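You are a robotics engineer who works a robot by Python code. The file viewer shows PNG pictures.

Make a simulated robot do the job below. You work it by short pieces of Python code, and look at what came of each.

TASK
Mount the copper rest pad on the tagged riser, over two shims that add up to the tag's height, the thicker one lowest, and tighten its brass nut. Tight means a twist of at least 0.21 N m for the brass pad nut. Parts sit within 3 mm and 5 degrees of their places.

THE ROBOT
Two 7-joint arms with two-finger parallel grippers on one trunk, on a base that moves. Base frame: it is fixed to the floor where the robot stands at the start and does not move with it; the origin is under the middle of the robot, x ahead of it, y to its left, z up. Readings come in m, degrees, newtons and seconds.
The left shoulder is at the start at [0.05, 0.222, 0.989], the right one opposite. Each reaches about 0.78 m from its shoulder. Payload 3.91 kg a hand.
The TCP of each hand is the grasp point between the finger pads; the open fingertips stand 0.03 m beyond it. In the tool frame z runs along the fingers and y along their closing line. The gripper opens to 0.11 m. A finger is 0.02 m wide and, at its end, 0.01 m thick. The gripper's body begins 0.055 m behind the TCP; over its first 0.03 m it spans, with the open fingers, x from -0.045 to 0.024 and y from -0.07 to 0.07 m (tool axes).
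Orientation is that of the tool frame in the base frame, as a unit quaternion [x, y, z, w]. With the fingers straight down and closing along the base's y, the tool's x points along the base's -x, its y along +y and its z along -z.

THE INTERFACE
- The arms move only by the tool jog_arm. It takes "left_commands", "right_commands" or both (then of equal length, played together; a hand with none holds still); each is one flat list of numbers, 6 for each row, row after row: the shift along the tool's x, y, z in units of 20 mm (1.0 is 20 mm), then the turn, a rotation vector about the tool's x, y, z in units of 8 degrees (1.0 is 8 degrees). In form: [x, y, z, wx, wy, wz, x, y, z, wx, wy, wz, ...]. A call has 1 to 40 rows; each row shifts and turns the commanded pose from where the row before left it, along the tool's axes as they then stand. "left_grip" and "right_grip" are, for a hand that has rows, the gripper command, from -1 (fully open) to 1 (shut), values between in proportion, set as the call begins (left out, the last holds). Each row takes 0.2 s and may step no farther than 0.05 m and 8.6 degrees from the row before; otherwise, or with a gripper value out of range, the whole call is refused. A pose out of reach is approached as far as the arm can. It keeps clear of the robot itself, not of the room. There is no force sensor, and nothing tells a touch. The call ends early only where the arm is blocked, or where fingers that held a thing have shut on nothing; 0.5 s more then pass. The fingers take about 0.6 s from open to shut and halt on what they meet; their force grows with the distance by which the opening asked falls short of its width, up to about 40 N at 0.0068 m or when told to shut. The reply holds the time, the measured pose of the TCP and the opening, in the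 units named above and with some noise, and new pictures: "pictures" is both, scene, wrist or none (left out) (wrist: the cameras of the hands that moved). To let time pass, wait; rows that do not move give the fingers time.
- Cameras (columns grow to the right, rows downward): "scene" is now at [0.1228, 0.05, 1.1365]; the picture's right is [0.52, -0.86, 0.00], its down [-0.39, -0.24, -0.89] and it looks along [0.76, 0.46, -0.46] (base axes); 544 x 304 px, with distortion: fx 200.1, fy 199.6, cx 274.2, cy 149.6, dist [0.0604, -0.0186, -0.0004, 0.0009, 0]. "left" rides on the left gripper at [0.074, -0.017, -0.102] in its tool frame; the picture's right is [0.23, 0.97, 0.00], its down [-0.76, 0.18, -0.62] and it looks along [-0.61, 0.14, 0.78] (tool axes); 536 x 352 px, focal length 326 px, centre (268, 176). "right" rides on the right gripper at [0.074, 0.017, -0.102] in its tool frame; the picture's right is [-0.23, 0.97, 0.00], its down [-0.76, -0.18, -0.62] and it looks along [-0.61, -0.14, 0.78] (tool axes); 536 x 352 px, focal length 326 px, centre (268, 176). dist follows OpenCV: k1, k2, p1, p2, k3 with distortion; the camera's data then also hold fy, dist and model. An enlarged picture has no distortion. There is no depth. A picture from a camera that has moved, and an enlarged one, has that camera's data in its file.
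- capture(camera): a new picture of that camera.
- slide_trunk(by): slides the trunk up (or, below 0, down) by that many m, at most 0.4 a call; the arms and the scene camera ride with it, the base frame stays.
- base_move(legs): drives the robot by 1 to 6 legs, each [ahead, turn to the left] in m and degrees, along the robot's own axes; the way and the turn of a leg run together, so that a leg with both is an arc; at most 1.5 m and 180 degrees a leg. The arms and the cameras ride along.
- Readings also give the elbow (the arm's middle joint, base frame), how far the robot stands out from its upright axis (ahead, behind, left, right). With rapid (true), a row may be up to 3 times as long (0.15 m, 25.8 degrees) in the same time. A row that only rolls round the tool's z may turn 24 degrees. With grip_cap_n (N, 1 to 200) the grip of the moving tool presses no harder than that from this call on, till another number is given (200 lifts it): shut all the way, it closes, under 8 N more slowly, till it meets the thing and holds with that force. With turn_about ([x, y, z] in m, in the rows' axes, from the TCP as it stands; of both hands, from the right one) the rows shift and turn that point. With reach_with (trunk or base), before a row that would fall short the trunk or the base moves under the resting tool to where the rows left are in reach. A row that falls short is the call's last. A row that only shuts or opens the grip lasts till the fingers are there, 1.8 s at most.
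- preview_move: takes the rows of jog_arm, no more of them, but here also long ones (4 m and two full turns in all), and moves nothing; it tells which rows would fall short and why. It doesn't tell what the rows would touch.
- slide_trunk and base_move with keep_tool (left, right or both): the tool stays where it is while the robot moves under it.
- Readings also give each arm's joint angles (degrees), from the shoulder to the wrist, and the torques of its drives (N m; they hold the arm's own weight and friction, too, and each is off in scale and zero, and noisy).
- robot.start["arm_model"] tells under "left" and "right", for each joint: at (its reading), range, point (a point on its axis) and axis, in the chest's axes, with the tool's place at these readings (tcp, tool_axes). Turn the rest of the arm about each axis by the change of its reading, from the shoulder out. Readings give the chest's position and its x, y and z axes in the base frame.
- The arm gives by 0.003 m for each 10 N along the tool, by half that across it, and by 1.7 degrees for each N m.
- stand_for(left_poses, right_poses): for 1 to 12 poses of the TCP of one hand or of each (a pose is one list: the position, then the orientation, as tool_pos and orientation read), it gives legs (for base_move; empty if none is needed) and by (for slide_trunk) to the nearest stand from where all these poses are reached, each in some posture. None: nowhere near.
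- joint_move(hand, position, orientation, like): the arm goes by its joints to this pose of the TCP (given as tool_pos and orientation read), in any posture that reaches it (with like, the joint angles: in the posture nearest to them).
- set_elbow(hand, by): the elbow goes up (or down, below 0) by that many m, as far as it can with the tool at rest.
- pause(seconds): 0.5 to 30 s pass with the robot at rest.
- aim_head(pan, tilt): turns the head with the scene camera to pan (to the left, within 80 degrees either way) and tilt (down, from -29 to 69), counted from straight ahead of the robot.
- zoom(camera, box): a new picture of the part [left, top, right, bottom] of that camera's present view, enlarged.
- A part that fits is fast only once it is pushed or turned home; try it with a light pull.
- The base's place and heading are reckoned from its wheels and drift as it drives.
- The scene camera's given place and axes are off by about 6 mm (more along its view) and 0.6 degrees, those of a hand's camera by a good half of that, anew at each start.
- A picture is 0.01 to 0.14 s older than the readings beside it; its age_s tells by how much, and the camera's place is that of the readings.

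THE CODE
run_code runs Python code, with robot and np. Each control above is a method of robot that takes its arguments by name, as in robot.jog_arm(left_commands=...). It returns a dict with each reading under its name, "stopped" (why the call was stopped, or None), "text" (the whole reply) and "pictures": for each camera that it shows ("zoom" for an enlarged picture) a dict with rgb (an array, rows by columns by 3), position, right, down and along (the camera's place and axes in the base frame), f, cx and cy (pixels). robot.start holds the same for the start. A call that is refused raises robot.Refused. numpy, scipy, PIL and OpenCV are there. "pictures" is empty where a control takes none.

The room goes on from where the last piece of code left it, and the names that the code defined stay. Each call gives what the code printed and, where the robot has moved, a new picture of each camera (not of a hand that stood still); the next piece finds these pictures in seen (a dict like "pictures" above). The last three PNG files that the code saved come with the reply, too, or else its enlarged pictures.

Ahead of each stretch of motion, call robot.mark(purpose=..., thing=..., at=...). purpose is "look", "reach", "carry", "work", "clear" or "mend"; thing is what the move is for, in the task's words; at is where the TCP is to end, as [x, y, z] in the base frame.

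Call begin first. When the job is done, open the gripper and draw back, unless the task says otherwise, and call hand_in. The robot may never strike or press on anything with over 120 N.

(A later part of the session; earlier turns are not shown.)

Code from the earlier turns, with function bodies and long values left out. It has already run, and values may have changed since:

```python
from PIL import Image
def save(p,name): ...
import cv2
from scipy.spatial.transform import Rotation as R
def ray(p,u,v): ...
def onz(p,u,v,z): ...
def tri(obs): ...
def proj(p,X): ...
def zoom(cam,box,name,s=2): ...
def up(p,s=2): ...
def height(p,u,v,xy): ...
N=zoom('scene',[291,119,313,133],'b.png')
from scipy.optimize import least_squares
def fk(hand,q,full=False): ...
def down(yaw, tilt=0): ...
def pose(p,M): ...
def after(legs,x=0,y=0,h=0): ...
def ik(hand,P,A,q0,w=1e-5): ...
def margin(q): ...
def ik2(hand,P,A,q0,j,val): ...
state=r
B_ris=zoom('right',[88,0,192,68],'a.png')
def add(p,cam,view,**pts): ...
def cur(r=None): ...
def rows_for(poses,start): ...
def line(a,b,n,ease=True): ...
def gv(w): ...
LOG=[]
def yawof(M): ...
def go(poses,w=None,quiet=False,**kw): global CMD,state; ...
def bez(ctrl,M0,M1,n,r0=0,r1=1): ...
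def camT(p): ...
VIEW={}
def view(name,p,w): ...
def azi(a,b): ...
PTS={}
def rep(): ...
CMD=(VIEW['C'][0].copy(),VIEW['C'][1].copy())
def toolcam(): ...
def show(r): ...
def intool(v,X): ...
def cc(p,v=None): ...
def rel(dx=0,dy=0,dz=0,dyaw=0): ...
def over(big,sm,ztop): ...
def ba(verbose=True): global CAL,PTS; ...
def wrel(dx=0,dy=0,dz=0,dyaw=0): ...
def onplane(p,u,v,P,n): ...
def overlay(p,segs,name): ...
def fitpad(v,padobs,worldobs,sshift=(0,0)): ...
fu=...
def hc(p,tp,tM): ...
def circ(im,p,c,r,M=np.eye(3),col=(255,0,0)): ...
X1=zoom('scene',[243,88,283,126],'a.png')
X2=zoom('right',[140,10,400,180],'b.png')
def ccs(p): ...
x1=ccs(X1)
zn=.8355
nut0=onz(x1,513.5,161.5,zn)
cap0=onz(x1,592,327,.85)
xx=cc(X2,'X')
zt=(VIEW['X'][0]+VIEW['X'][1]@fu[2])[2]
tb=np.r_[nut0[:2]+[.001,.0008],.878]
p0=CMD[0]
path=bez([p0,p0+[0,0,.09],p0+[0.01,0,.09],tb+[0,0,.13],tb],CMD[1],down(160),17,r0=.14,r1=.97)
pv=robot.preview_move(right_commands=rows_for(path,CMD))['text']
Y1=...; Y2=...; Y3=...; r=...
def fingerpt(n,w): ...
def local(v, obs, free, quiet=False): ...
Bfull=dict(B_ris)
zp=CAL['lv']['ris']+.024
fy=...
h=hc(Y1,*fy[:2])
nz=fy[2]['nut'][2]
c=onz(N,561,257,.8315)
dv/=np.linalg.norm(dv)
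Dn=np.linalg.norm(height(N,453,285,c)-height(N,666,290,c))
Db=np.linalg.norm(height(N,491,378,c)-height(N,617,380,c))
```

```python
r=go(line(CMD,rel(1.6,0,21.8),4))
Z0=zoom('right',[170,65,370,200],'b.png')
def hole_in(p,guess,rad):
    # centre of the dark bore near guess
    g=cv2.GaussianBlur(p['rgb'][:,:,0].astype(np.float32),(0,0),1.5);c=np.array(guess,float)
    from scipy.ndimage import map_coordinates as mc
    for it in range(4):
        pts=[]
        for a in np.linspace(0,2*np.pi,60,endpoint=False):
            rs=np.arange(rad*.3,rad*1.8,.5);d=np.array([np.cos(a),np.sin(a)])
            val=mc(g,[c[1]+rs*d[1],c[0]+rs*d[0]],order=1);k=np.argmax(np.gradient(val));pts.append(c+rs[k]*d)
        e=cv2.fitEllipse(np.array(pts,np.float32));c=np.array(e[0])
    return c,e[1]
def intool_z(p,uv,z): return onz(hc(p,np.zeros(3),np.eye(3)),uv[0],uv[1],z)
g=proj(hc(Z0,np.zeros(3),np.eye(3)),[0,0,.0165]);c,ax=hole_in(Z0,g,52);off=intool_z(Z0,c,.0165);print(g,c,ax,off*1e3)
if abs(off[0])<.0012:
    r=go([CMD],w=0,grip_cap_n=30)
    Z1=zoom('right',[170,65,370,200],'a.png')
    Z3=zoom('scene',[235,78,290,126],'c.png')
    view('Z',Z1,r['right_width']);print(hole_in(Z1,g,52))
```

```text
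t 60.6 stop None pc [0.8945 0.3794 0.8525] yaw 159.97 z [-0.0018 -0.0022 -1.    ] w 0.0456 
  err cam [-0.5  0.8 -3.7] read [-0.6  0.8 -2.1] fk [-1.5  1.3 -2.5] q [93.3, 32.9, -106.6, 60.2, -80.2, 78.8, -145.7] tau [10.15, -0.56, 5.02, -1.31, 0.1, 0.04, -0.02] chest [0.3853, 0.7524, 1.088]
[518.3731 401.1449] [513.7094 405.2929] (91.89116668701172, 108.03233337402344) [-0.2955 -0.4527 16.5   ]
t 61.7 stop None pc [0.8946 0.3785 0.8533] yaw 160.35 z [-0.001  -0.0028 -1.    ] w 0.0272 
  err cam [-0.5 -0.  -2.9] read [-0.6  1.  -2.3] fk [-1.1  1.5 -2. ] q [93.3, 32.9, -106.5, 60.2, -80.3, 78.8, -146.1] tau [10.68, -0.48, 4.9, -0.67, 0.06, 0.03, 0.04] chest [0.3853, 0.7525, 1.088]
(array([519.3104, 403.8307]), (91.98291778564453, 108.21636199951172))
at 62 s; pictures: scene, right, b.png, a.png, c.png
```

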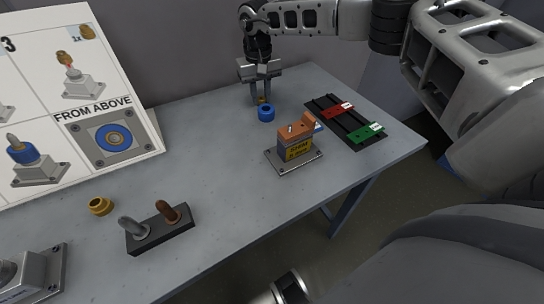

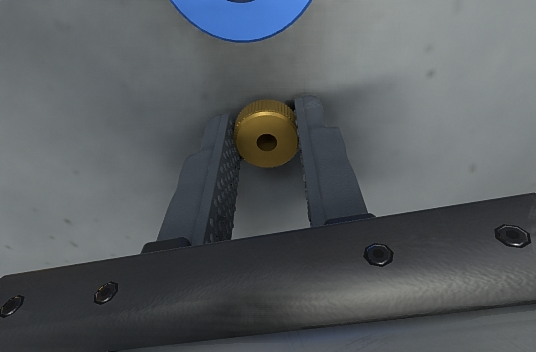

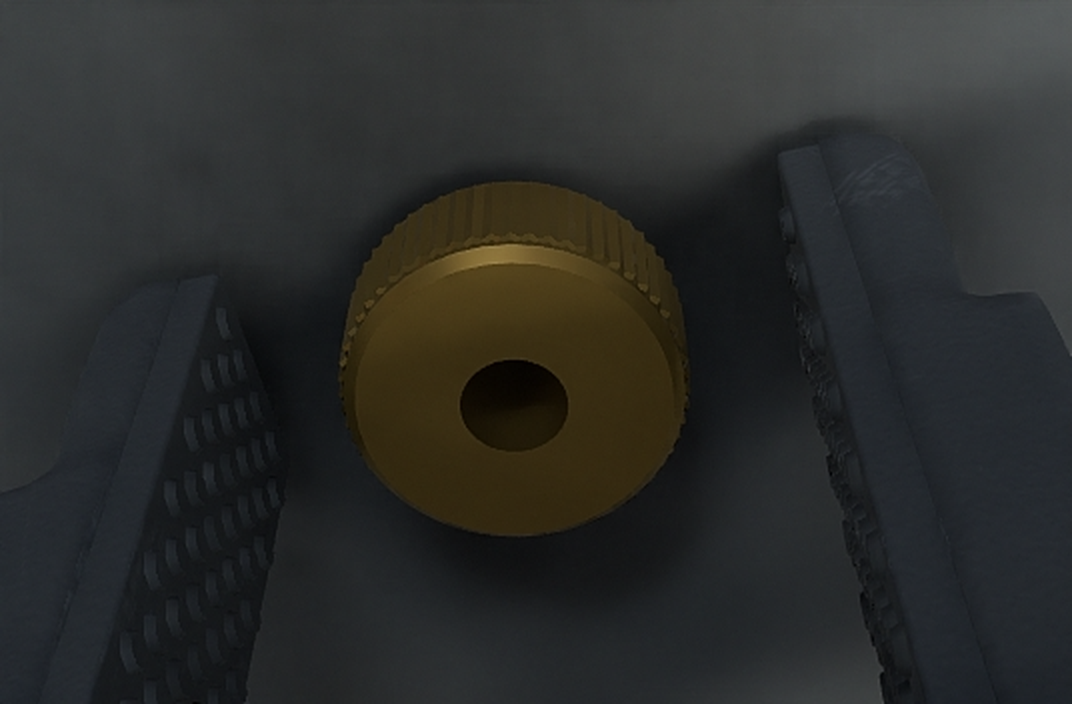

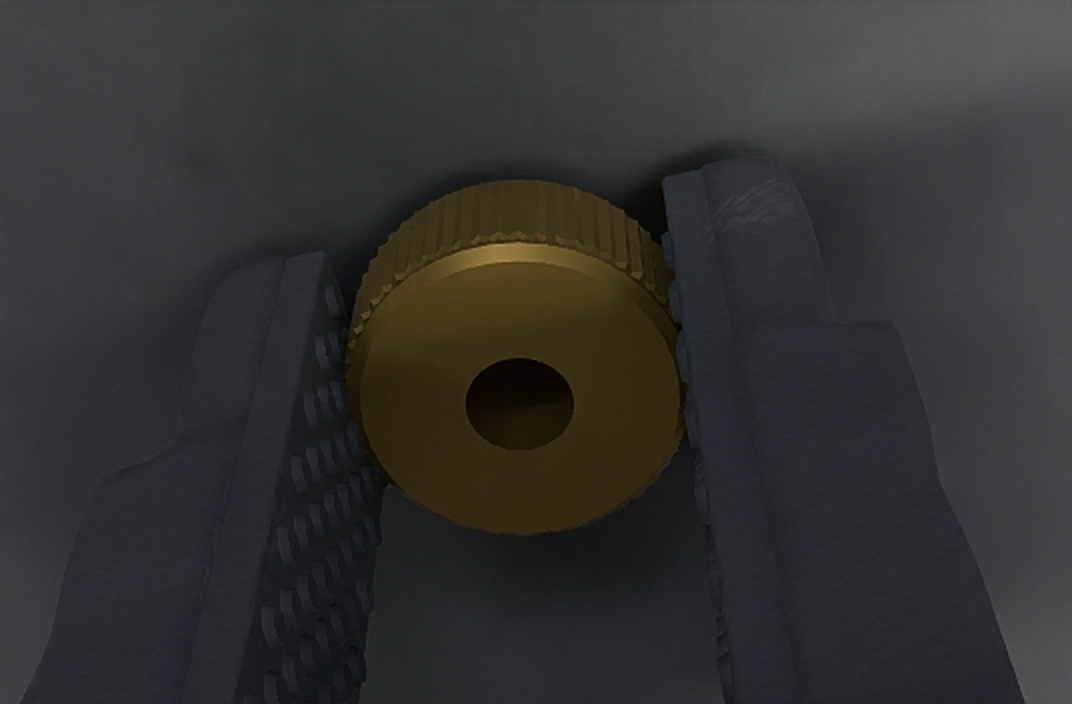

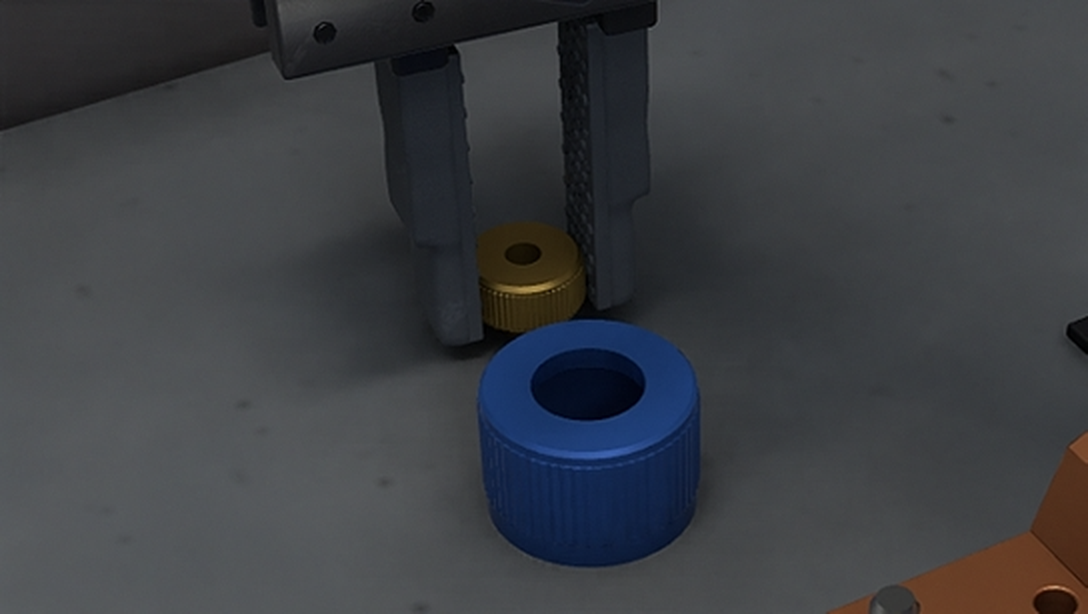

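```python
fz=local('Z',[(Z1,'h',dict(Tnut=(519.3,403.8))),(Z3,'s',dict(Tnut=(522.5,253.5),Fpp=(484,340),Fpm=(595,309),stud=(894,597)))],dict(Tnut=(np.array([0,0,.0167]),np.array([.005,.0002,.0006]))))
NUT=fz[2]['Tnut']
M=down(180);tp=PTS['stud']-M@NUT+[.0007,.0008,0];tp[2]=.9655;print(tp)
robot.mark(purpose='carry',thing='brass pad nut',at=[float(tp[0]),float(tp[1]),0.955])
p0=CMD[0]
path=bez([p0,p0+[0,0,.13],p0+[-.02,.02,.14],tp+[0,0,.04],tp],CMD[1],M,15,r0=.2,r1=.9)
print(np.array([np.r_[p,yawof(M)] for p,M in path]))
pv=robot.preview_move(right_commands=rows_for(path,CMD))['text'];print(pv)
if 'every row' in pv:
    r=go(path)
    AA1=zoom('right',[140,0,400,180],'a.png')
    AA3=zoom('scene',[262,104,332,156],'c.png')
    view('AA',AA1,r['right_width'])
```

```text
rms 0.64 [] tool [0.8946 0.3783 0.8533] -cmd [-0.45 -0.23 -2.87] scene shift [-0.16 -0.4  -1.4 ]
  Tnut [-0.4406 -0.0247 16.8023]
[0.689  0.4665 0.9655]
[[  0.895    0.3786   0.8669 160.    ]
 [  0.8946   0.3789   0.8818 160.    ]
 [  0.8934   0.3798   0.9005 160.    ]
 [  0.89     0.3819   0.9223 160.1694]
 [  0.8818   0.3865   0.9454 162.381 ]
 [  0.8657   0.3945   0.9656 164.7799]
 [  0.843    0.4049   0.979  167.2945]
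 [  0.8175   0.4159   0.9866 169.8483]
 [  0.7914   0.4267   0.9902 172.363 ]
 [  0.7663   0.4369   0.9911 174.7619]
 [  0.743    0.446    0.9899 176.9735]
 [  0.7225   0.4539   0.9868 178.9344]
 [  0.7056   0.4603   0.9819 180.    ]
 [  0.6935   0.4649   0.9748 180.    ]
 [  0.689    0.4665   0.9655 180.    ]]
every row is in reach
t 65.1 stop None pc [0.6879 0.4649 0.9634] yaw -179.93 z [-0.0003 -0.0032 -1.    ] w 0.0272 
  err cam [-1.2 -1.6 -2.1] read [-0.8 -1.  -0.9] fk [-1.3 -0.7 -1.2] q [114.5, 59.1, -104.0, 123.9, -75.9, 89.2, -128.6] tau [5.9, -1.59, 5.66, -1.74, 0.06, 0.04, 0.0] chest [0.3853, 0.7524, 1.0879]
at 65 s; pictures: scene, right, a.png, c.png
```

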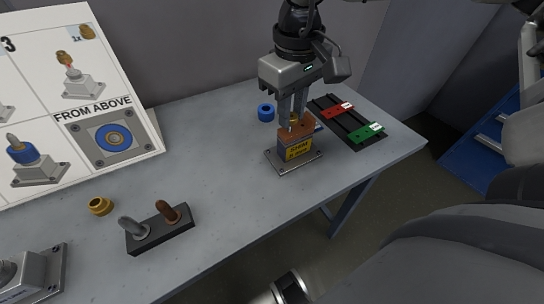

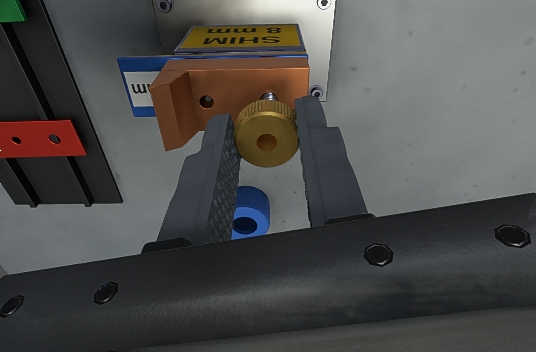

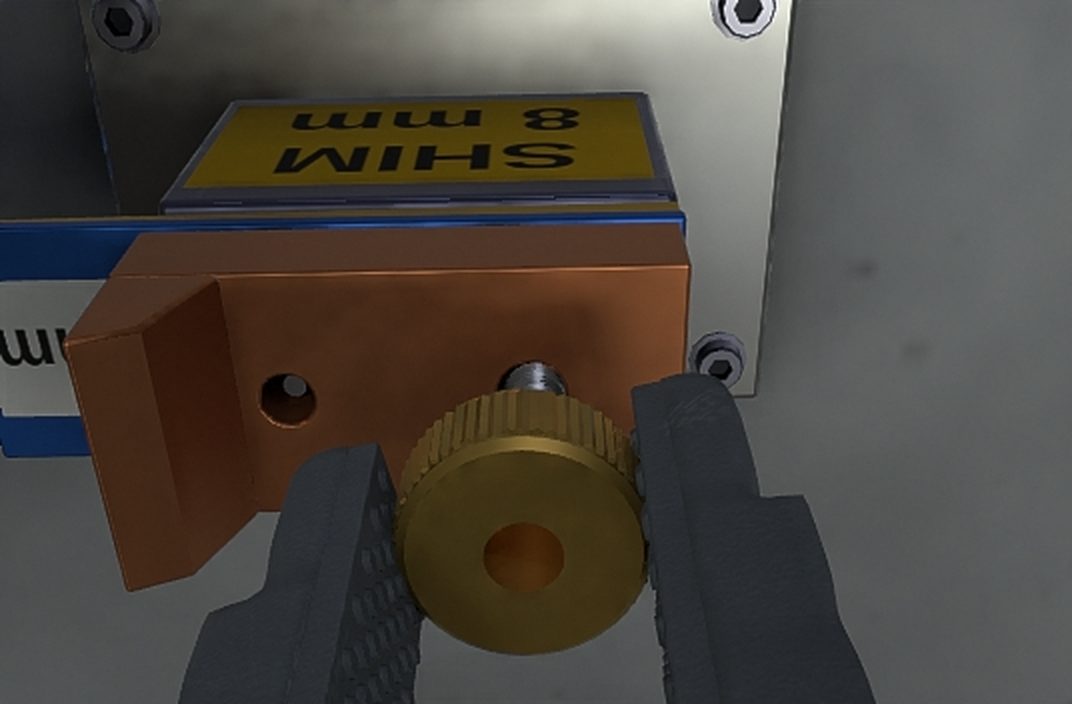

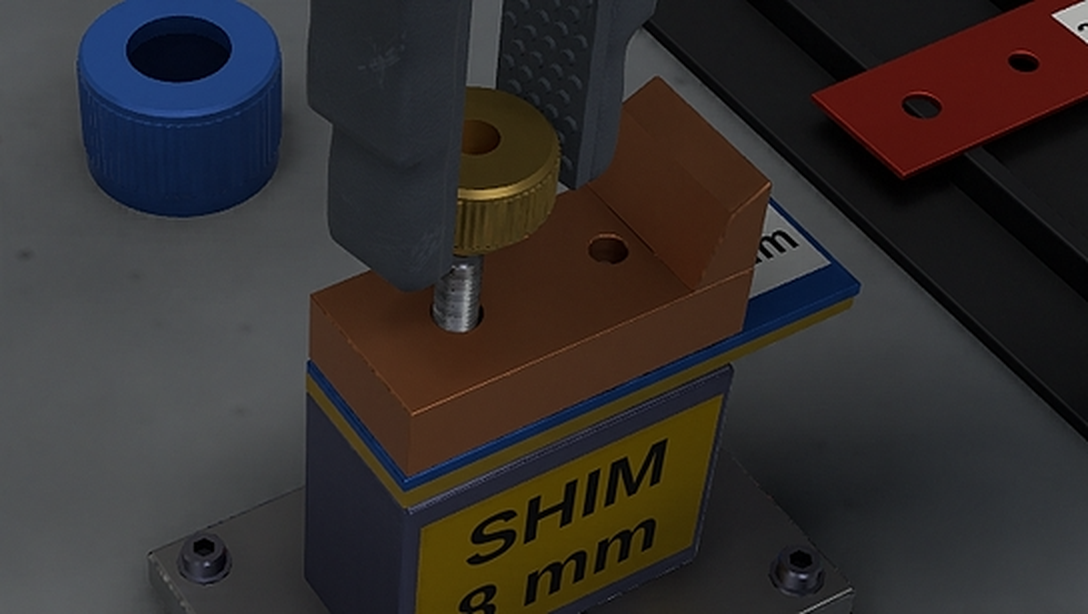

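```python
fa=local('AA',[(AA1,'h',dict(Tnut=(523.5,557),pin=(295,385),m_sm=(288.5,400.5),m_n=(690,265),s_fr=(118,20),s_fl=(748,7),s_bl=(720,369),p_bl=(756,396))),(up(seen['right']),'h',dict(rd_big=(110,279),rd_sm=(32.5,281.5))),(AA3,'s',dict(Tnut=(476,137),Fpp=(451,277),Fpm=(574,190),s_bl=(204.5,545),s_fr=(800.5,557),rd_big=(921.5,104.5),m_sm=(608,247.5)))],dict(Tnut=(NUT,np.array([.0003,.0002,.0004]))))
tp,tM,X=fa;nb=tp+tM@(X['Tnut']+[0,0,.018]);print('stud - nut bottom',(PTS['stud']-nb)*1e3,tM[:,2])
h=hc(AA1,tp,tM);im=AA1['rgb'].copy();circ(im,h,np.r_[PTS['stud'][:2],zp],.004,col=(0,255,0));circ(im,h,np.r_[nb[:2],zp],.004);Image.fromarray(im[300:480,420:660]).resize((960,720)).save('b.png')
```

```text
rms 1.03 [(('m_sm', 'h'), [-2.6, 1.7]), (('Fpp', 's'), [-0.4, -3.3])] tool [0.6888 0.4643 0.9637] -cmd [-0.29 -2.19 -1.78] scene shift [-0.47  0.55 -0.8 ]
  Tnut [-0.3503 -0.0424 16.7762]
stud - nut bottom [-0.3543  1.5149 -4.181 ] [ 0.0009 -0.003  -1.    ]
at 65 s; pictures: b.png
```

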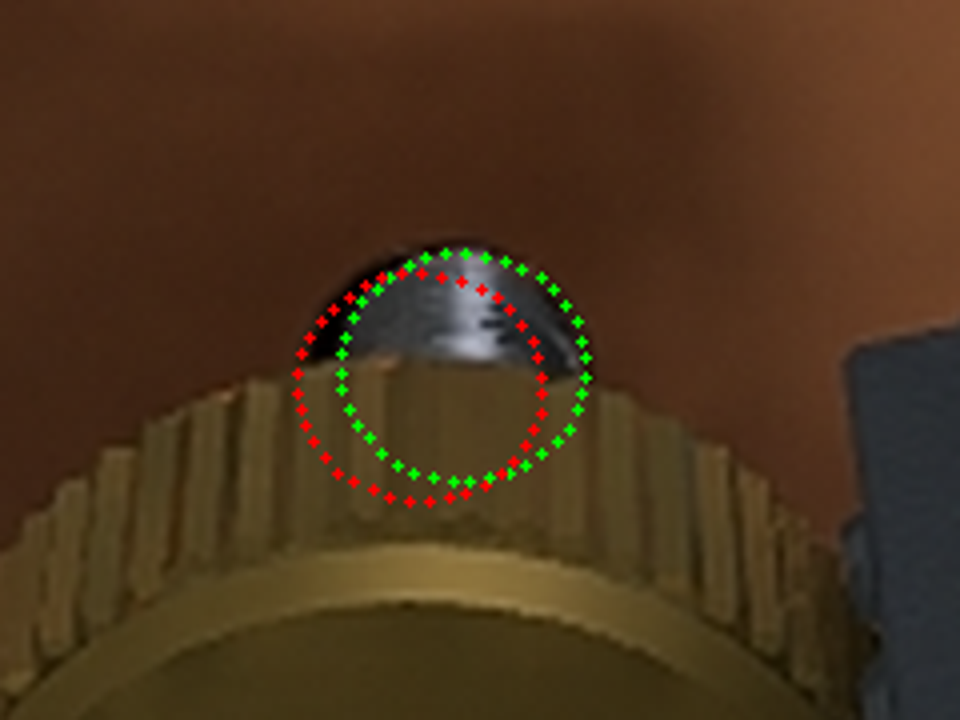

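```python
r=go([wrel(-.45,1.5,-d) for d in (1,3,5)])
AB1=zoom('right',[140,0,400,180],'a.png')
AB3=zoom('scene',[262,104,332,156],'c.png')
view('AB',AB1,r['right_width'])
```

```text
t 66.0 stop None pc [0.6875 0.4683 0.9593] yaw -179.92 z [ 0.0009 -0.0021 -1.    ] w 0.0272 
  err cam [-1.1  0.3 -1.2] read [-0.2 -0.8 -0.9] fk [-1.4  0.6 -1.3] q [113.8, 58.8, -104.2, 124.3, -76.5, 88.5, -128.0] tau [6.02, -2.11, 5.05, -1.44, 0.06, 0.02, 0.07] chest [0.3852, 0.7524, 1.0879]
at 66 s; pictures: scene, right, a.png, c.png
```

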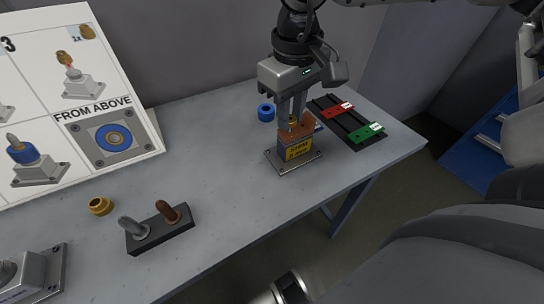

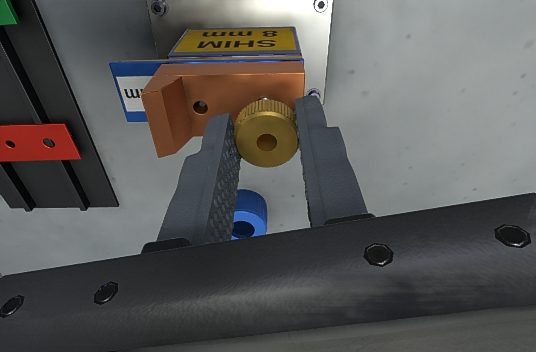

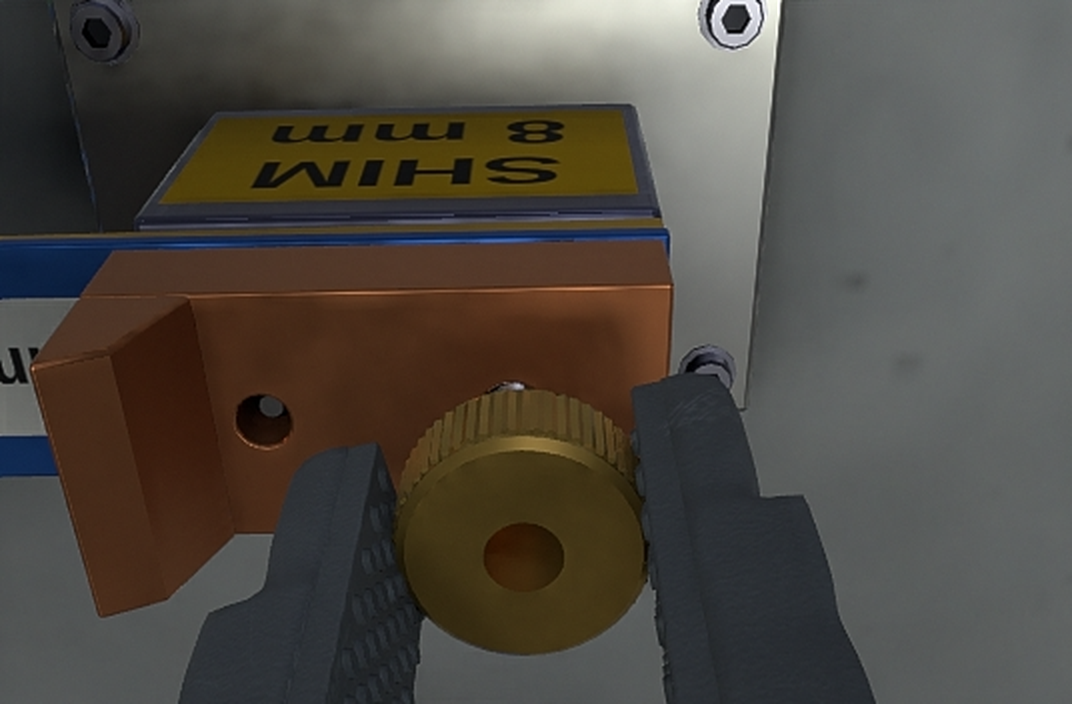

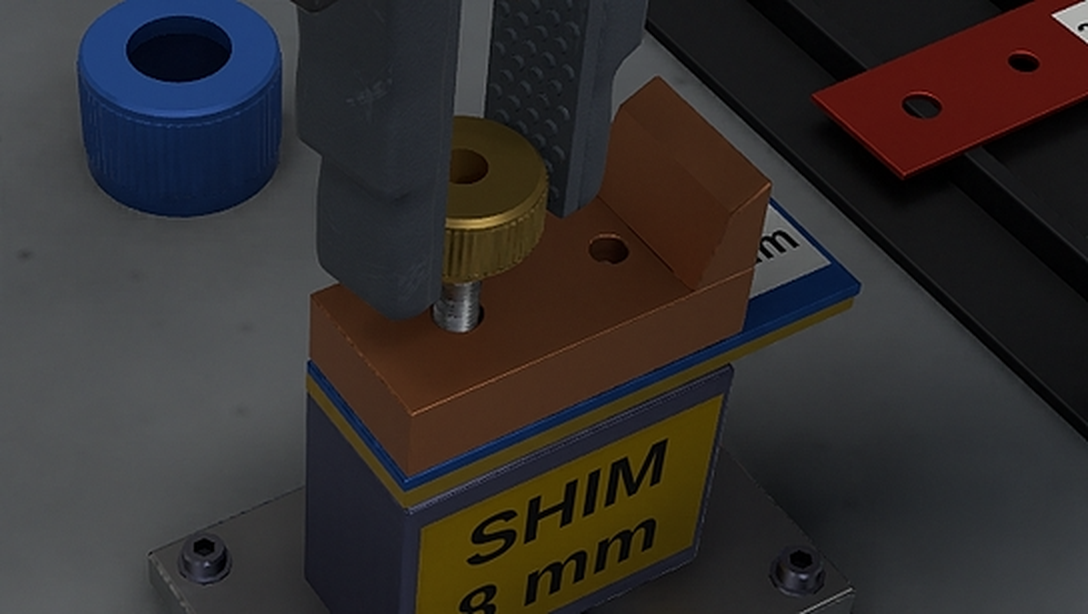

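```python
NUT=np.array([-.00035,0,.0168])
SFIX=dict(s_bl=(204.5,545),s_fr=(800.5,557),rd_big=(921.5,104.5),m_sm=(608,247.5))
fa=local('AB',[(AB1,'h',dict(Tnut=(523.5,557),pin=(271,405.5),m_sm=(264,421.5),m_n=(673,285),s_fr=(97,32),s_fl=(736,19))),(up(seen['right']),'h',dict(rd_big=(98,287),rd_sm=(19.5,289))),(AB3,'s',dict(Tnut=(464,166),Fpp=(439,301),Fpm=(561,218),**SFIX))],dict(Tnut=(NUT,np.array([.0003,.0002,.0004]))))
tp,tM,X=fa;nb=tp+tM@(X['Tnut']+[0,0,.018]);print('stud - nut bottom',(PTS['stud']-nb)*1e3,tM[:,2])
```

```text
rms 0.85 [] tool [0.6885 0.4668 0.9593] -cmd [-0.07 -1.15 -1.25] scene shift [-0.48  0.53 -0.84]
  Tnut [-0.3356 -0.0306 16.7993]
stud - nut bottom [-0.1048 -1.0657  0.3138] [ 0.0007 -0.0021 -1.    ]
at 66 s; pictures: none, as the robot has not moved
```

```python
robot.mark(purpose='work',thing='brass pad nut',at=[float(CMD[0][0]),float(CMD[0][1]),0.944])
r=go([wrel(-.1,-.75,-d) for d in (.7,2,3.5)])
AC1=zoom('right',[140,0,400,180],'a.png')
AC3=zoom('scene',[262,104,332,156],'c.png')
view('AC',AC1,r['right_width'])
def track(p0,p1,d,h=22,s=60):
    out={}
    g0=cv2.cvtColor(p0['rgb'],cv2.COLOR_RGB2GRAY);g1=cv2.cvtColor(p1['rgb'],cv2.COLOR_RGB2GRAY);P=h+s+2
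    g0=cv2.copyMakeBorder(g0,P,P,P,P,cv2.BORDER_REPLICATE);g1=cv2.copyMakeBorder(g1,P,P,P,P,cv2.BORDER_REPLICATE)
    for n,(u,v) in d.items():
        x,y=int(u)+P,int(v)+P
        m=cv2.matchTemplate(g1[y-h-s:y+h+s+1,x-h-s:x+h+s+1],g0[y-h:y+h+1,x-h:x+h+1],cv2.TM_CCOEFF_NORMED)
        j,i=np.unravel_index(np.argmax(m[1:-1,1:-1]),m[1:-1,1:-1].shape);j+=1;i+=1
        sub=lambda a,b,c:(a-c)/(2*(a-2*b+c))
        if m[j,i]>.7: out[n]=(u+i-s+sub(*m[j,i-1:i+2]),v+j-s+sub(*m[j-1:j+2,i]))
    return out
hd=track(AB1,AC1,dict(Tnut=(523.5,557),pin=(271,405.5),m_n=(673,285),s_fr=(97,32),s_fl=(736,19)),h=45);sd=track(AB3,AC3,dict(Tnut=(464,166),Fpm=(561,218)));print(hd,sd)
fa=local('AC',[(AC1,'h',hd),(AC3,'s',dict(**sd,**SFIX))],dict(Tnut=(NUT,np.array([.0005,.0002,.001]))))
tp,tM,X=fa;nb=tp+tM@(X['Tnut']+[0,0,.018]);print('stud - nut bottom',(PTS['stud']-nb)*1e3,tM[:,2])
```

```text
t 66.8 stop None pc [0.6878 0.4666 0.954 ] yaw -179.91 z [ 0.0006 -0.0032 -1.    ] w 0.0272 
  err cam [-0.7 -0.6 -3. ] read [ 0.2 -1.2 -0.8] fk [-1.1  0.6 -1.6] q [113.3, 59.0, -104.4, 124.5, -77.2, 88.1, -128.0] tau [5.84, -1.2, 5.64, -0.59, 0.02, -0.06, 0.02] chest [0.3853, 0.7524, 1.0879]
{'Tnut': (np.float64(523.4545689038932), np.float64(557.0566189065576)), 'pin': (np.float64(269.96033438295126), np.float64(418.9184821844101)), 'm_n': (np.float64(681.2507869899273), np.float64(296.4612045586109)), 's_fr': (np.float64(94.35432118177414), np.float64(35.94000172615051)), 's_fl': (np.float64(743.9181609526277), np.float64(23.107603795826435))} {'Tnut': (np.float64(464.1868672221899), np.float64(183.5712310373783)), 'Fpm': (np.float64(560.7968951612711), np.float64(234.69871032238007))}
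rms 0.67 [] tool [0.6886 0.4664 0.9549] -cmd [ 0.15 -0.84 -2.07] scene shift [-0.47  0.5  -0.95]
  Tnut [-0.2753 -0.0226 16.67  ]
stud - nut bottom [-0.1432 -0.5555  4.5107] [ 0.0004 -0.0044 -1.    ]
at 67 s; pictures: scene, right, a.png, c.png
```

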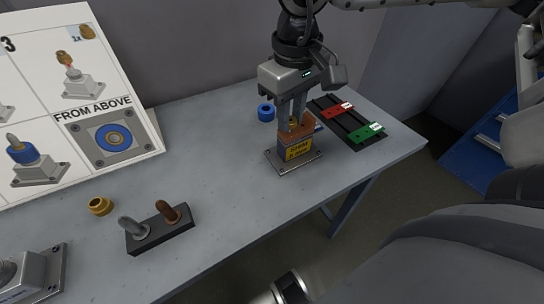

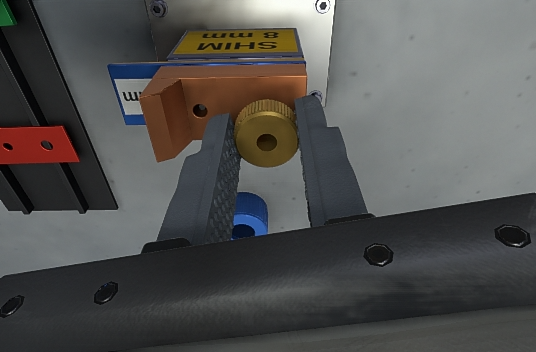

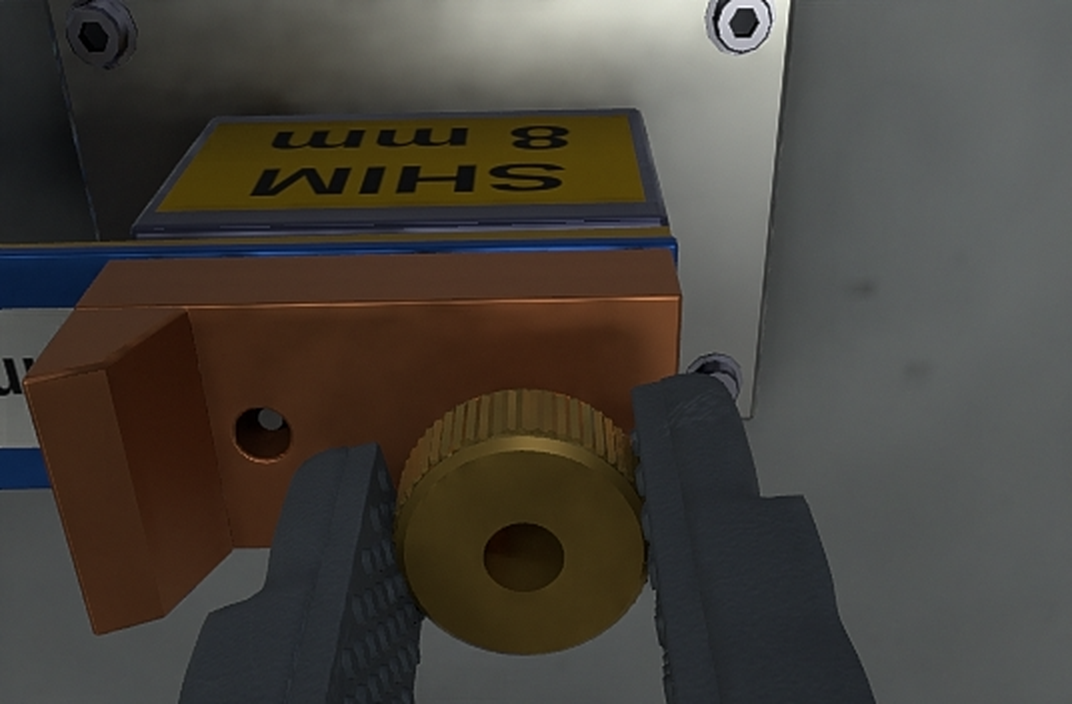

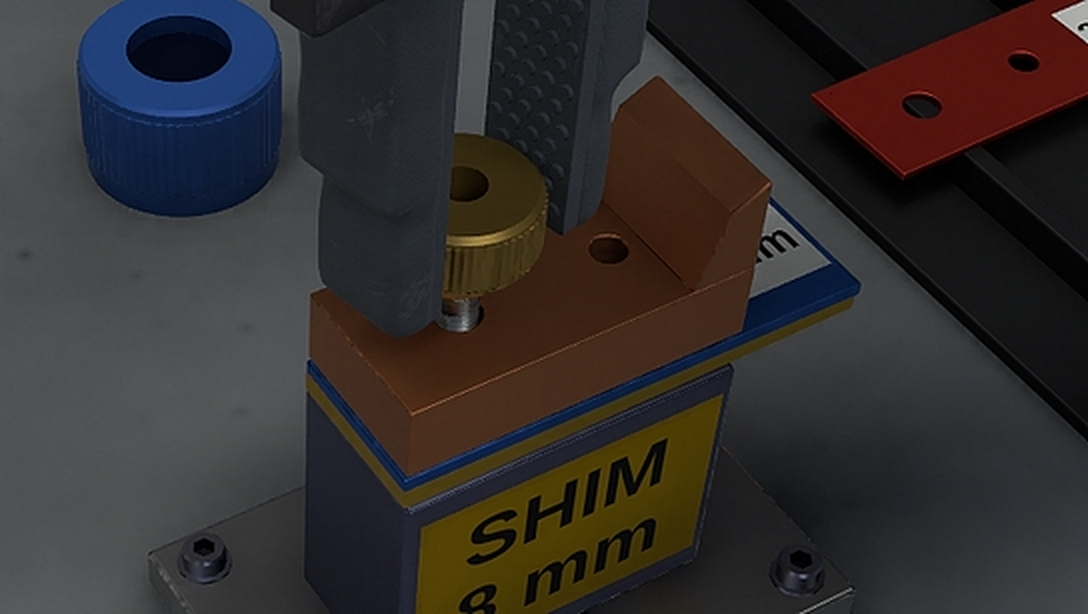

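```python
def jac(q):
    q=np.array(q,float);P,A=fk('right',q);J=np.zeros((6,7))
    for i in range(7):
        d=q.copy();d[i]+=.01;p,a=fk('right',d);J[:,i]=np.r_[p-P,R.from_matrix(a@A.T).as_rotvec()]/np.radians(.01)
    return J
TAU0=np.mean([l[1]['right_joint torques'] for l in LOG[-3:]],0)
def force(r):
    J=jac(r['right_joint angles']);w=1/np.array([.35,.4,.3,.4,.05,.05,.05])
    A=J.T[:,[0,1,2,5]];F=np.linalg.lstsq(A*w[:,None],(np.array(r['right_joint torques'])-TAU0)*w,rcond=None)[0]
    return np.r_[np.array(r['chest axes']).T@F[:3],F[3]]
def zerr(r): return (np.array(r['chest position'])+np.array(r['chest axes']).T@fk('right',r['right_joint angles'])[0]-CMD[0])[2]*1e3
for k in range(4):
    dy=-.3 if k==0 else 0
    r=go([wrel(0,dy,-1.7),wrel(0,dy,-3.3)]);F=force(r);print('F',F.round(2),'zerr',zerr(r))
    if F[2]<-3 or zerr(r)>-0.3: break
AD1=zoom('right',[140,0,400,180],'a.png')
AD3=zoom('scene',[262,104,332,156],'c.png')
view('AD',AD1,r['right_width'])
hd=track(AC1,AD1,hd,h=45);sd=track(AC3,AD3,sd);print(hd,sd)
fa=local('AD',[(AD1,'h',hd),(AD3,'s',dict(**sd,**SFIX))],dict(Tnut=(NUT,np.array([.0005,.0002,.001]))))
tp,tM,X=fa;nb=tp+tM@(X['Tnut']+[0,0,.018]);print('stud - nut bottom',(PTS['stud']-nb)*1e3,tM[:,2])
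```

```text
t 67.5 stop None pc [0.6877 0.4673 0.9505] yaw -179.90 z [-0.0003 -0.0021 -1.    ] w 0.0272 
  err cam [-0.8  0.4 -3.2] read [-1.4  0.6 -2.4] fk [-1.1  0.3 -2.4] q [112.8, 59.1, -104.7, 124.6, -77.8, 87.7, -128.0] tau [6.27, -1.21, 5.44, -0.73, 0.03, 0.01, 0.04] chest [0.3853, 0.7524, 1.0879]
F [-0.02 -0.11  0.44 -0.01] zerr -2.374170038418666
t 68.2 stop None pc [0.688  0.4656 0.949 ] yaw -179.91 z [ 0.0009 -0.0042 -1.    ] w 0.0272 
  err cam [-0.5 -1.4 -1.4] read [-1.5 -0.3 -1. ] fk [-1.2  0.3 -1.3] q [112.5, 59.1, -104.8, 124.8, -78.3, 87.5, -127.8] tau [5.99, -1.36, 5.12, 0.46, 0.45, -0.18, 0.09] chest [0.3853, 0.7523, 1.088]
F [-1.21  2.03 -0.47 -0.05] zerr -1.2508608607464389
t 68.8 stop None pc [0.688  0.4656 0.9491] yaw -179.88 z [ 0.0012 -0.0037 -1.    ] w 0.0272 
  err cam [-0.5 -1.4  2. ] read [-1.5 -0.3  2.3] fk [-1.5  0.5  1.7] q [112.4, 59.2, -104.8, 124.8, -78.3, 87.4, -127.9] tau [4.66, -1.52, 3.62, -0.38, -0.03, -0.25, 0.05] chest [0.385, 0.7526, 1.088]
F [ 1.07  0.75 -6.37 -0.02] zerr 1.707102284734252
{'pin': (np.float64(266.11313799768686), np.float64(445.4346711039543)), 'm_n': (np.float64(691.9761693477631), np.float64(320.2834589034319)), 's_fr': (np.float64(87.69929790496826), np.float64(45.368930369615555)), 's_fl': (np.float64(754.806189276278), np.float64(33.13270748779178))} {'Tnut': (np.float64(465.0264814943075), np.float64(214.24341613054276)), 'Fpm': (np.float64(560.6162231713533), np.float64(263.6741269007325))}
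rms 0.73 [] tool [0.6883 0.4659 0.9482] -cmd [-0.18 -1.07  1.14] scene shift [-0.48  0.46 -0.99]
  Tnut [-0.1938 -0.0173 16.9115]
stud - nut bottom [ 0.2418  0.0116 11.4354] [ 0.001  -0.0057 -1.    ]
at 69 s; pictures: scene, right, a.png, c.png
```

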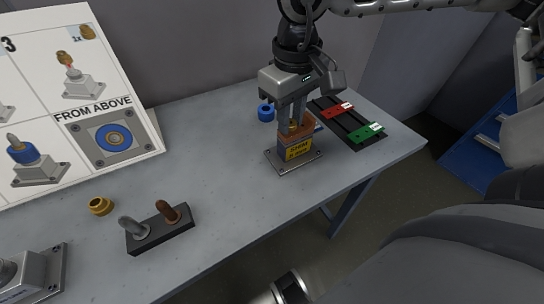

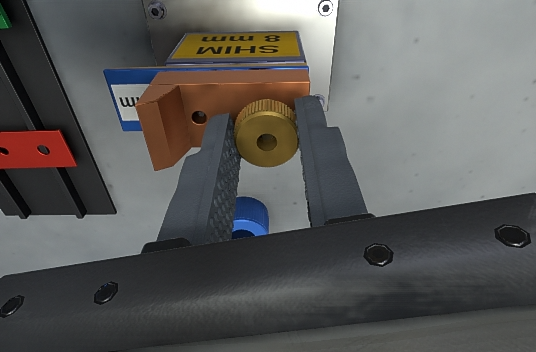

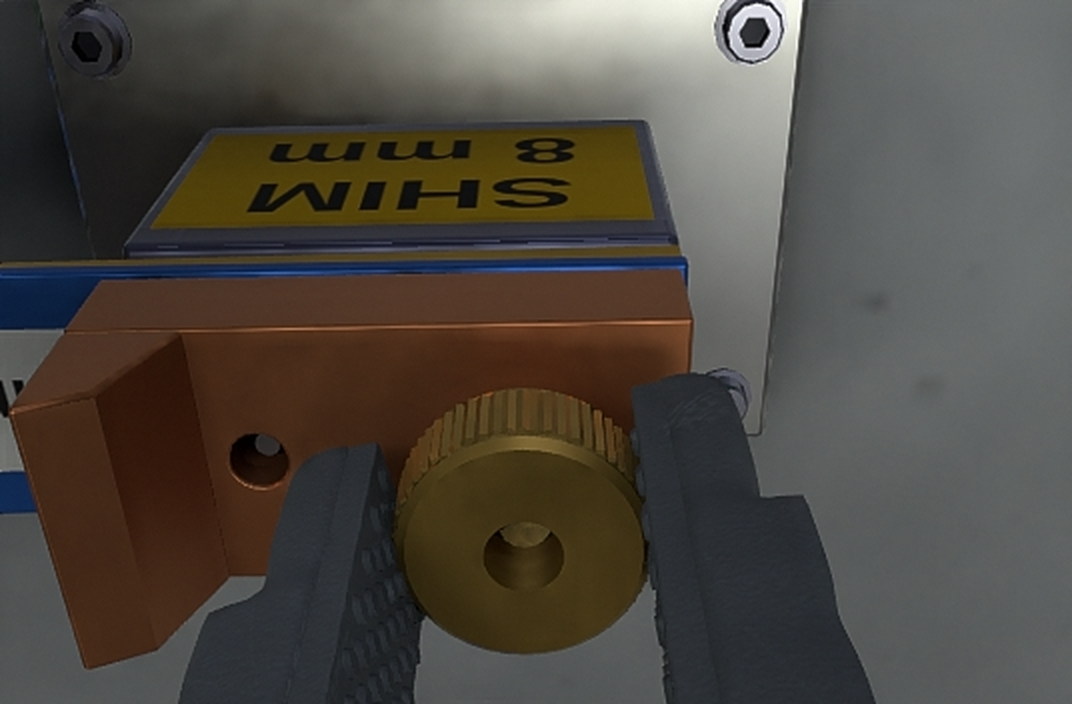

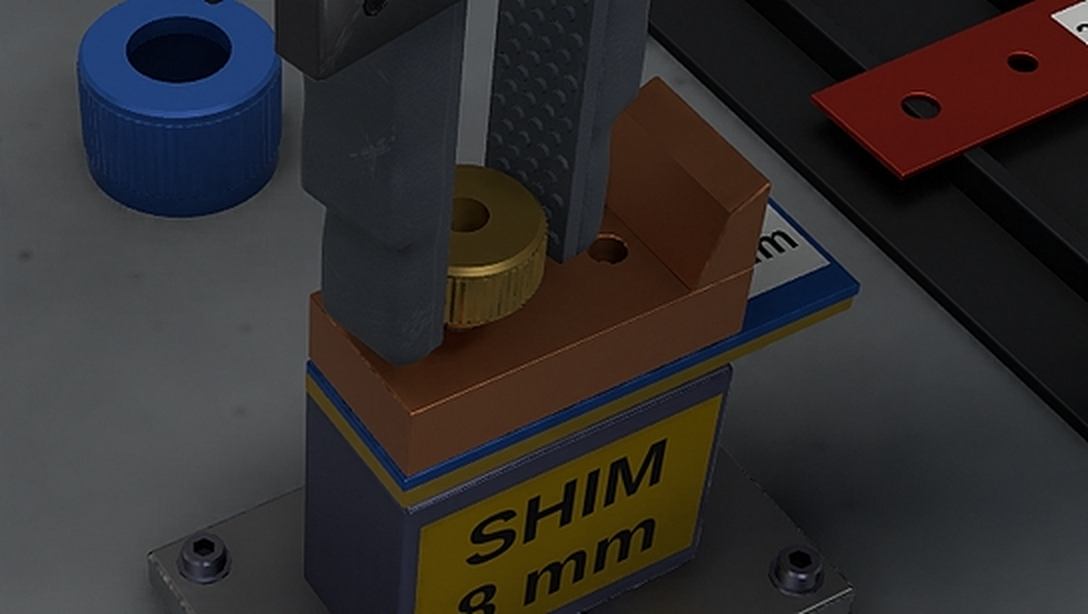

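```python
def roll(deg,step=22,w=None,**kw):
    global CMD,state
    n=int(np.ceil(abs(deg)/step));rows=[0,0,0,0,0,deg/n/8]*n
    if w is not None: kw['right_grip']=gv(w)
    r=robot.jog_arm(right_commands=rows,**kw)
    CMD=(CMD[0],CMD[1]@R.from_euler('z',deg,degrees=True).as_matrix());state=r;LOG.append((CMD,{k:v for k,v in r.items() if k!='pictures'}))
    show(r);print('  F',force(r).round(2),'zerr %.1f'%zerr(r),'yaw lag %.2f'%((yawof(cur(r)[1])-yawof(CMD[1])+180)%360-180))
    return r
r=roll(120,step=20,grip_cap_n=20)
AE1=zoom('right',[140,0,400,180],'a.png')
AE3=zoom('scene',[262,104,332,156],'c.png')
view('AE',AE1,r['right_width'])
```

```text
t 70.4 stop None pc [0.689  0.4661 0.9481] yaw 60.54 z [ 0.003  -0.0034 -1.    ] w 0.0271 
  err cam [ 0.5 -0.9  1. ] read [ 2.5 -0.6  1.4] fk [-0.   1.1  1.4] q [116.9, 58.1, -110.3, 124.6, -77.2, 84.7, -8.9] tau [5.03, -1.14, 3.2, -0.43, -0.06, 0.1, 0.11] chest [0.3851, 0.7528, 1.0887]
  F [ 0.09 -0.86 -5.82 -0.08] zerr 1.4 yaw lag 0.67
at 70 s; pictures: scene, right, a.png, c.png
```

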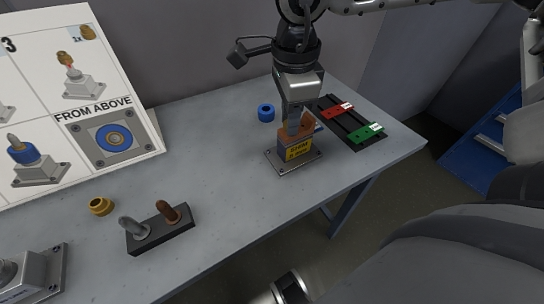

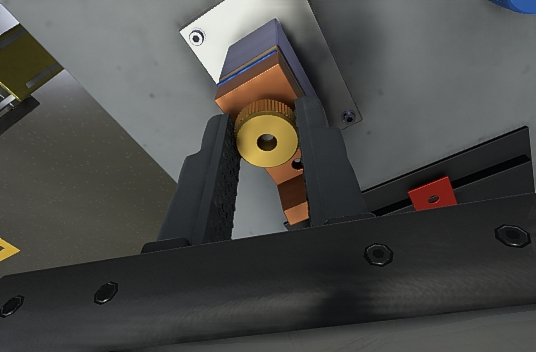

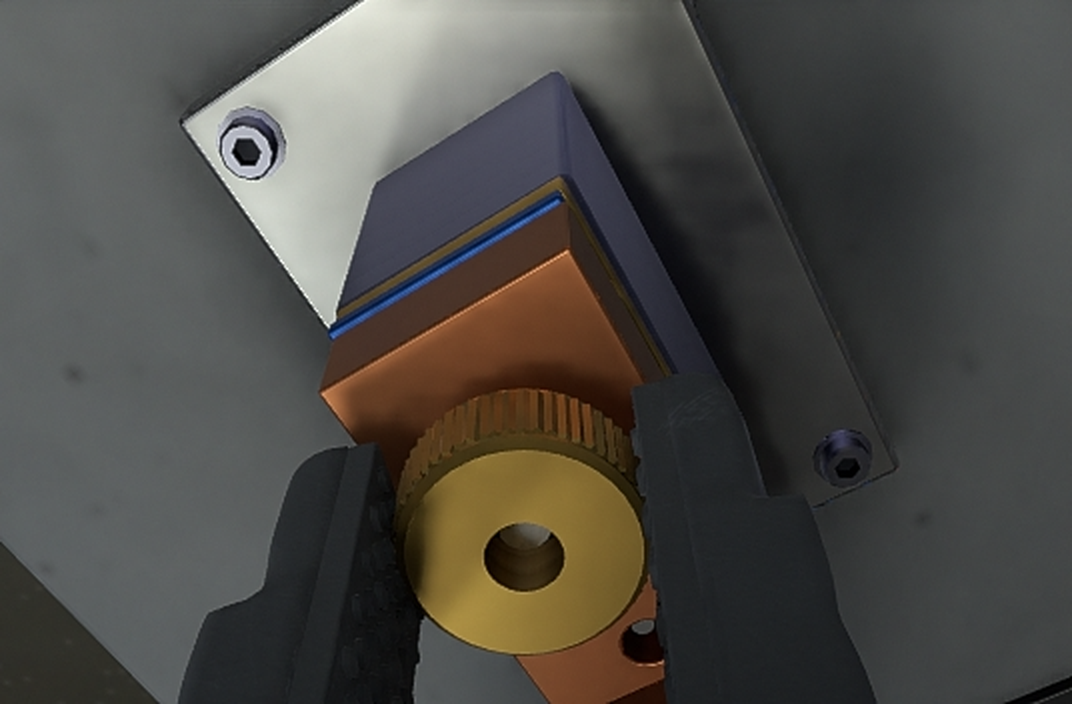

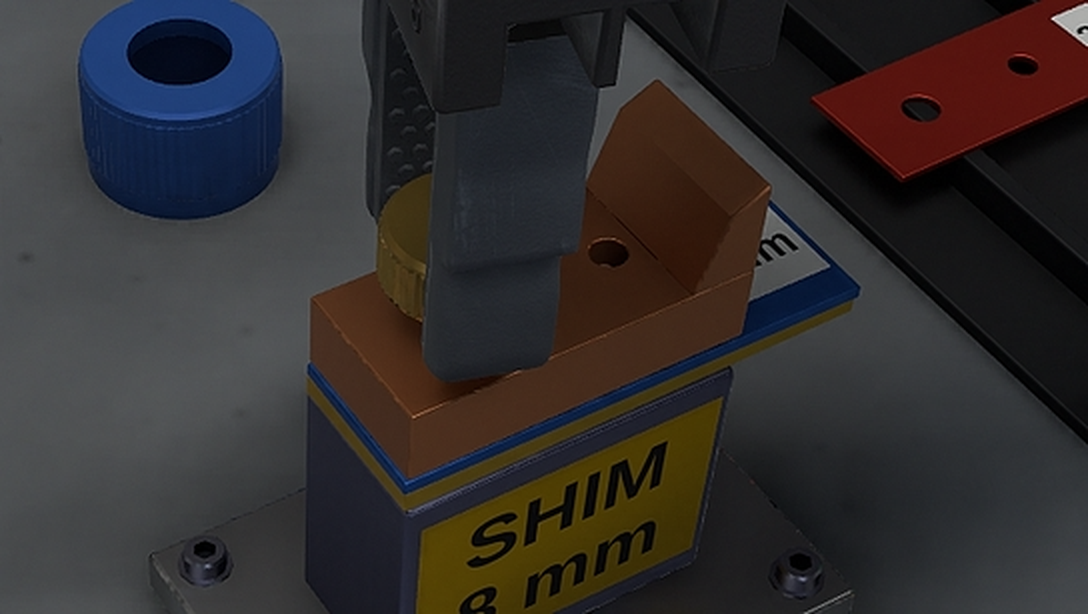

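```python
BB=[222,112,312,172]
b1=zoom('right',BB,'b.png')
r=roll(168,step=21)
AF1=zoom('right',BB,'a.png')
AF3=zoom('scene',[262,104,332,156],'c.png')
view('AF',AF1,r['right_width']);print(r['text'])
```

```text
t 72.4 stop None pc [0.6881 0.4653 0.9475] yaw -107.61 z [-0.0011 -0.0053 -1.    ] w 0.0271 
  err cam [-0.4 -1.6  0.4] read [-0.9 -0.6  2. ] fk [-0.4 -0.8 -0.3] q [125.1, 56.1, -120.4, 124.6, -74.7, 79.6, 157.9] tau [5.28, -2.92, 4.12, -0.65, 0.42, -0.42, 0.1] chest [0.3853, 0.7521, 1.0892]
  F [-0.06  2.89 -4.12 -0.07] zerr -0.3 yaw lag 0.43
t: 72.4
left_tool_pos: [0.7526, 1.0566, 1.2864]
left_orientation: [0.101, 0.995, 0.0, 0.001]
left_width: 0.1099
left_joint angles: [5.7, 145.5, 15.5, 77.0, 145.3, -115.0, 5.6]
left_joint torques: [4.95, 5.6, 3.05, -3.78, -0.04, 0.0, 0.09]
left_elbow: [0.5091, 1.1211, 1.34]
right_tool_pos: [0.6876, 0.4663, 0.9491]
right_orientation: [-0.591, 0.807, -0.002, 0.0]
right_width: 0.0271
right_joint angles: [125.1, 56.1, -120.4, 124.6, -74.7, 79.6, 157.9]
right_joint torques: [5.28, -2.92, 4.12, -0.65, 0.42, -0.42, 0.1]
right_elbow: [0.4929, 0.2612, 1.1897]
right joints allow a turn about the tool's z of: [10.0, -330.0]
trunk travel left (down, up): [-0.331, 0.151]
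robot x, y, heading: [0.3874, 0.752, -11.5]
stands out: [0.412, 0.293, 0.453, 0.528]
chest position: [0.3853, 0.7521, 1.0892]
chest axes: [[0.9795, -0.2016, 0.0003], [0.2016, 0.9795, 0.0002], [-0.0003, -0.0002, 1.0]]
head pan, tilt: [-29.9, 50.1]
at 72 s; pictures: scene, right, b.png, a.png, c.png
```

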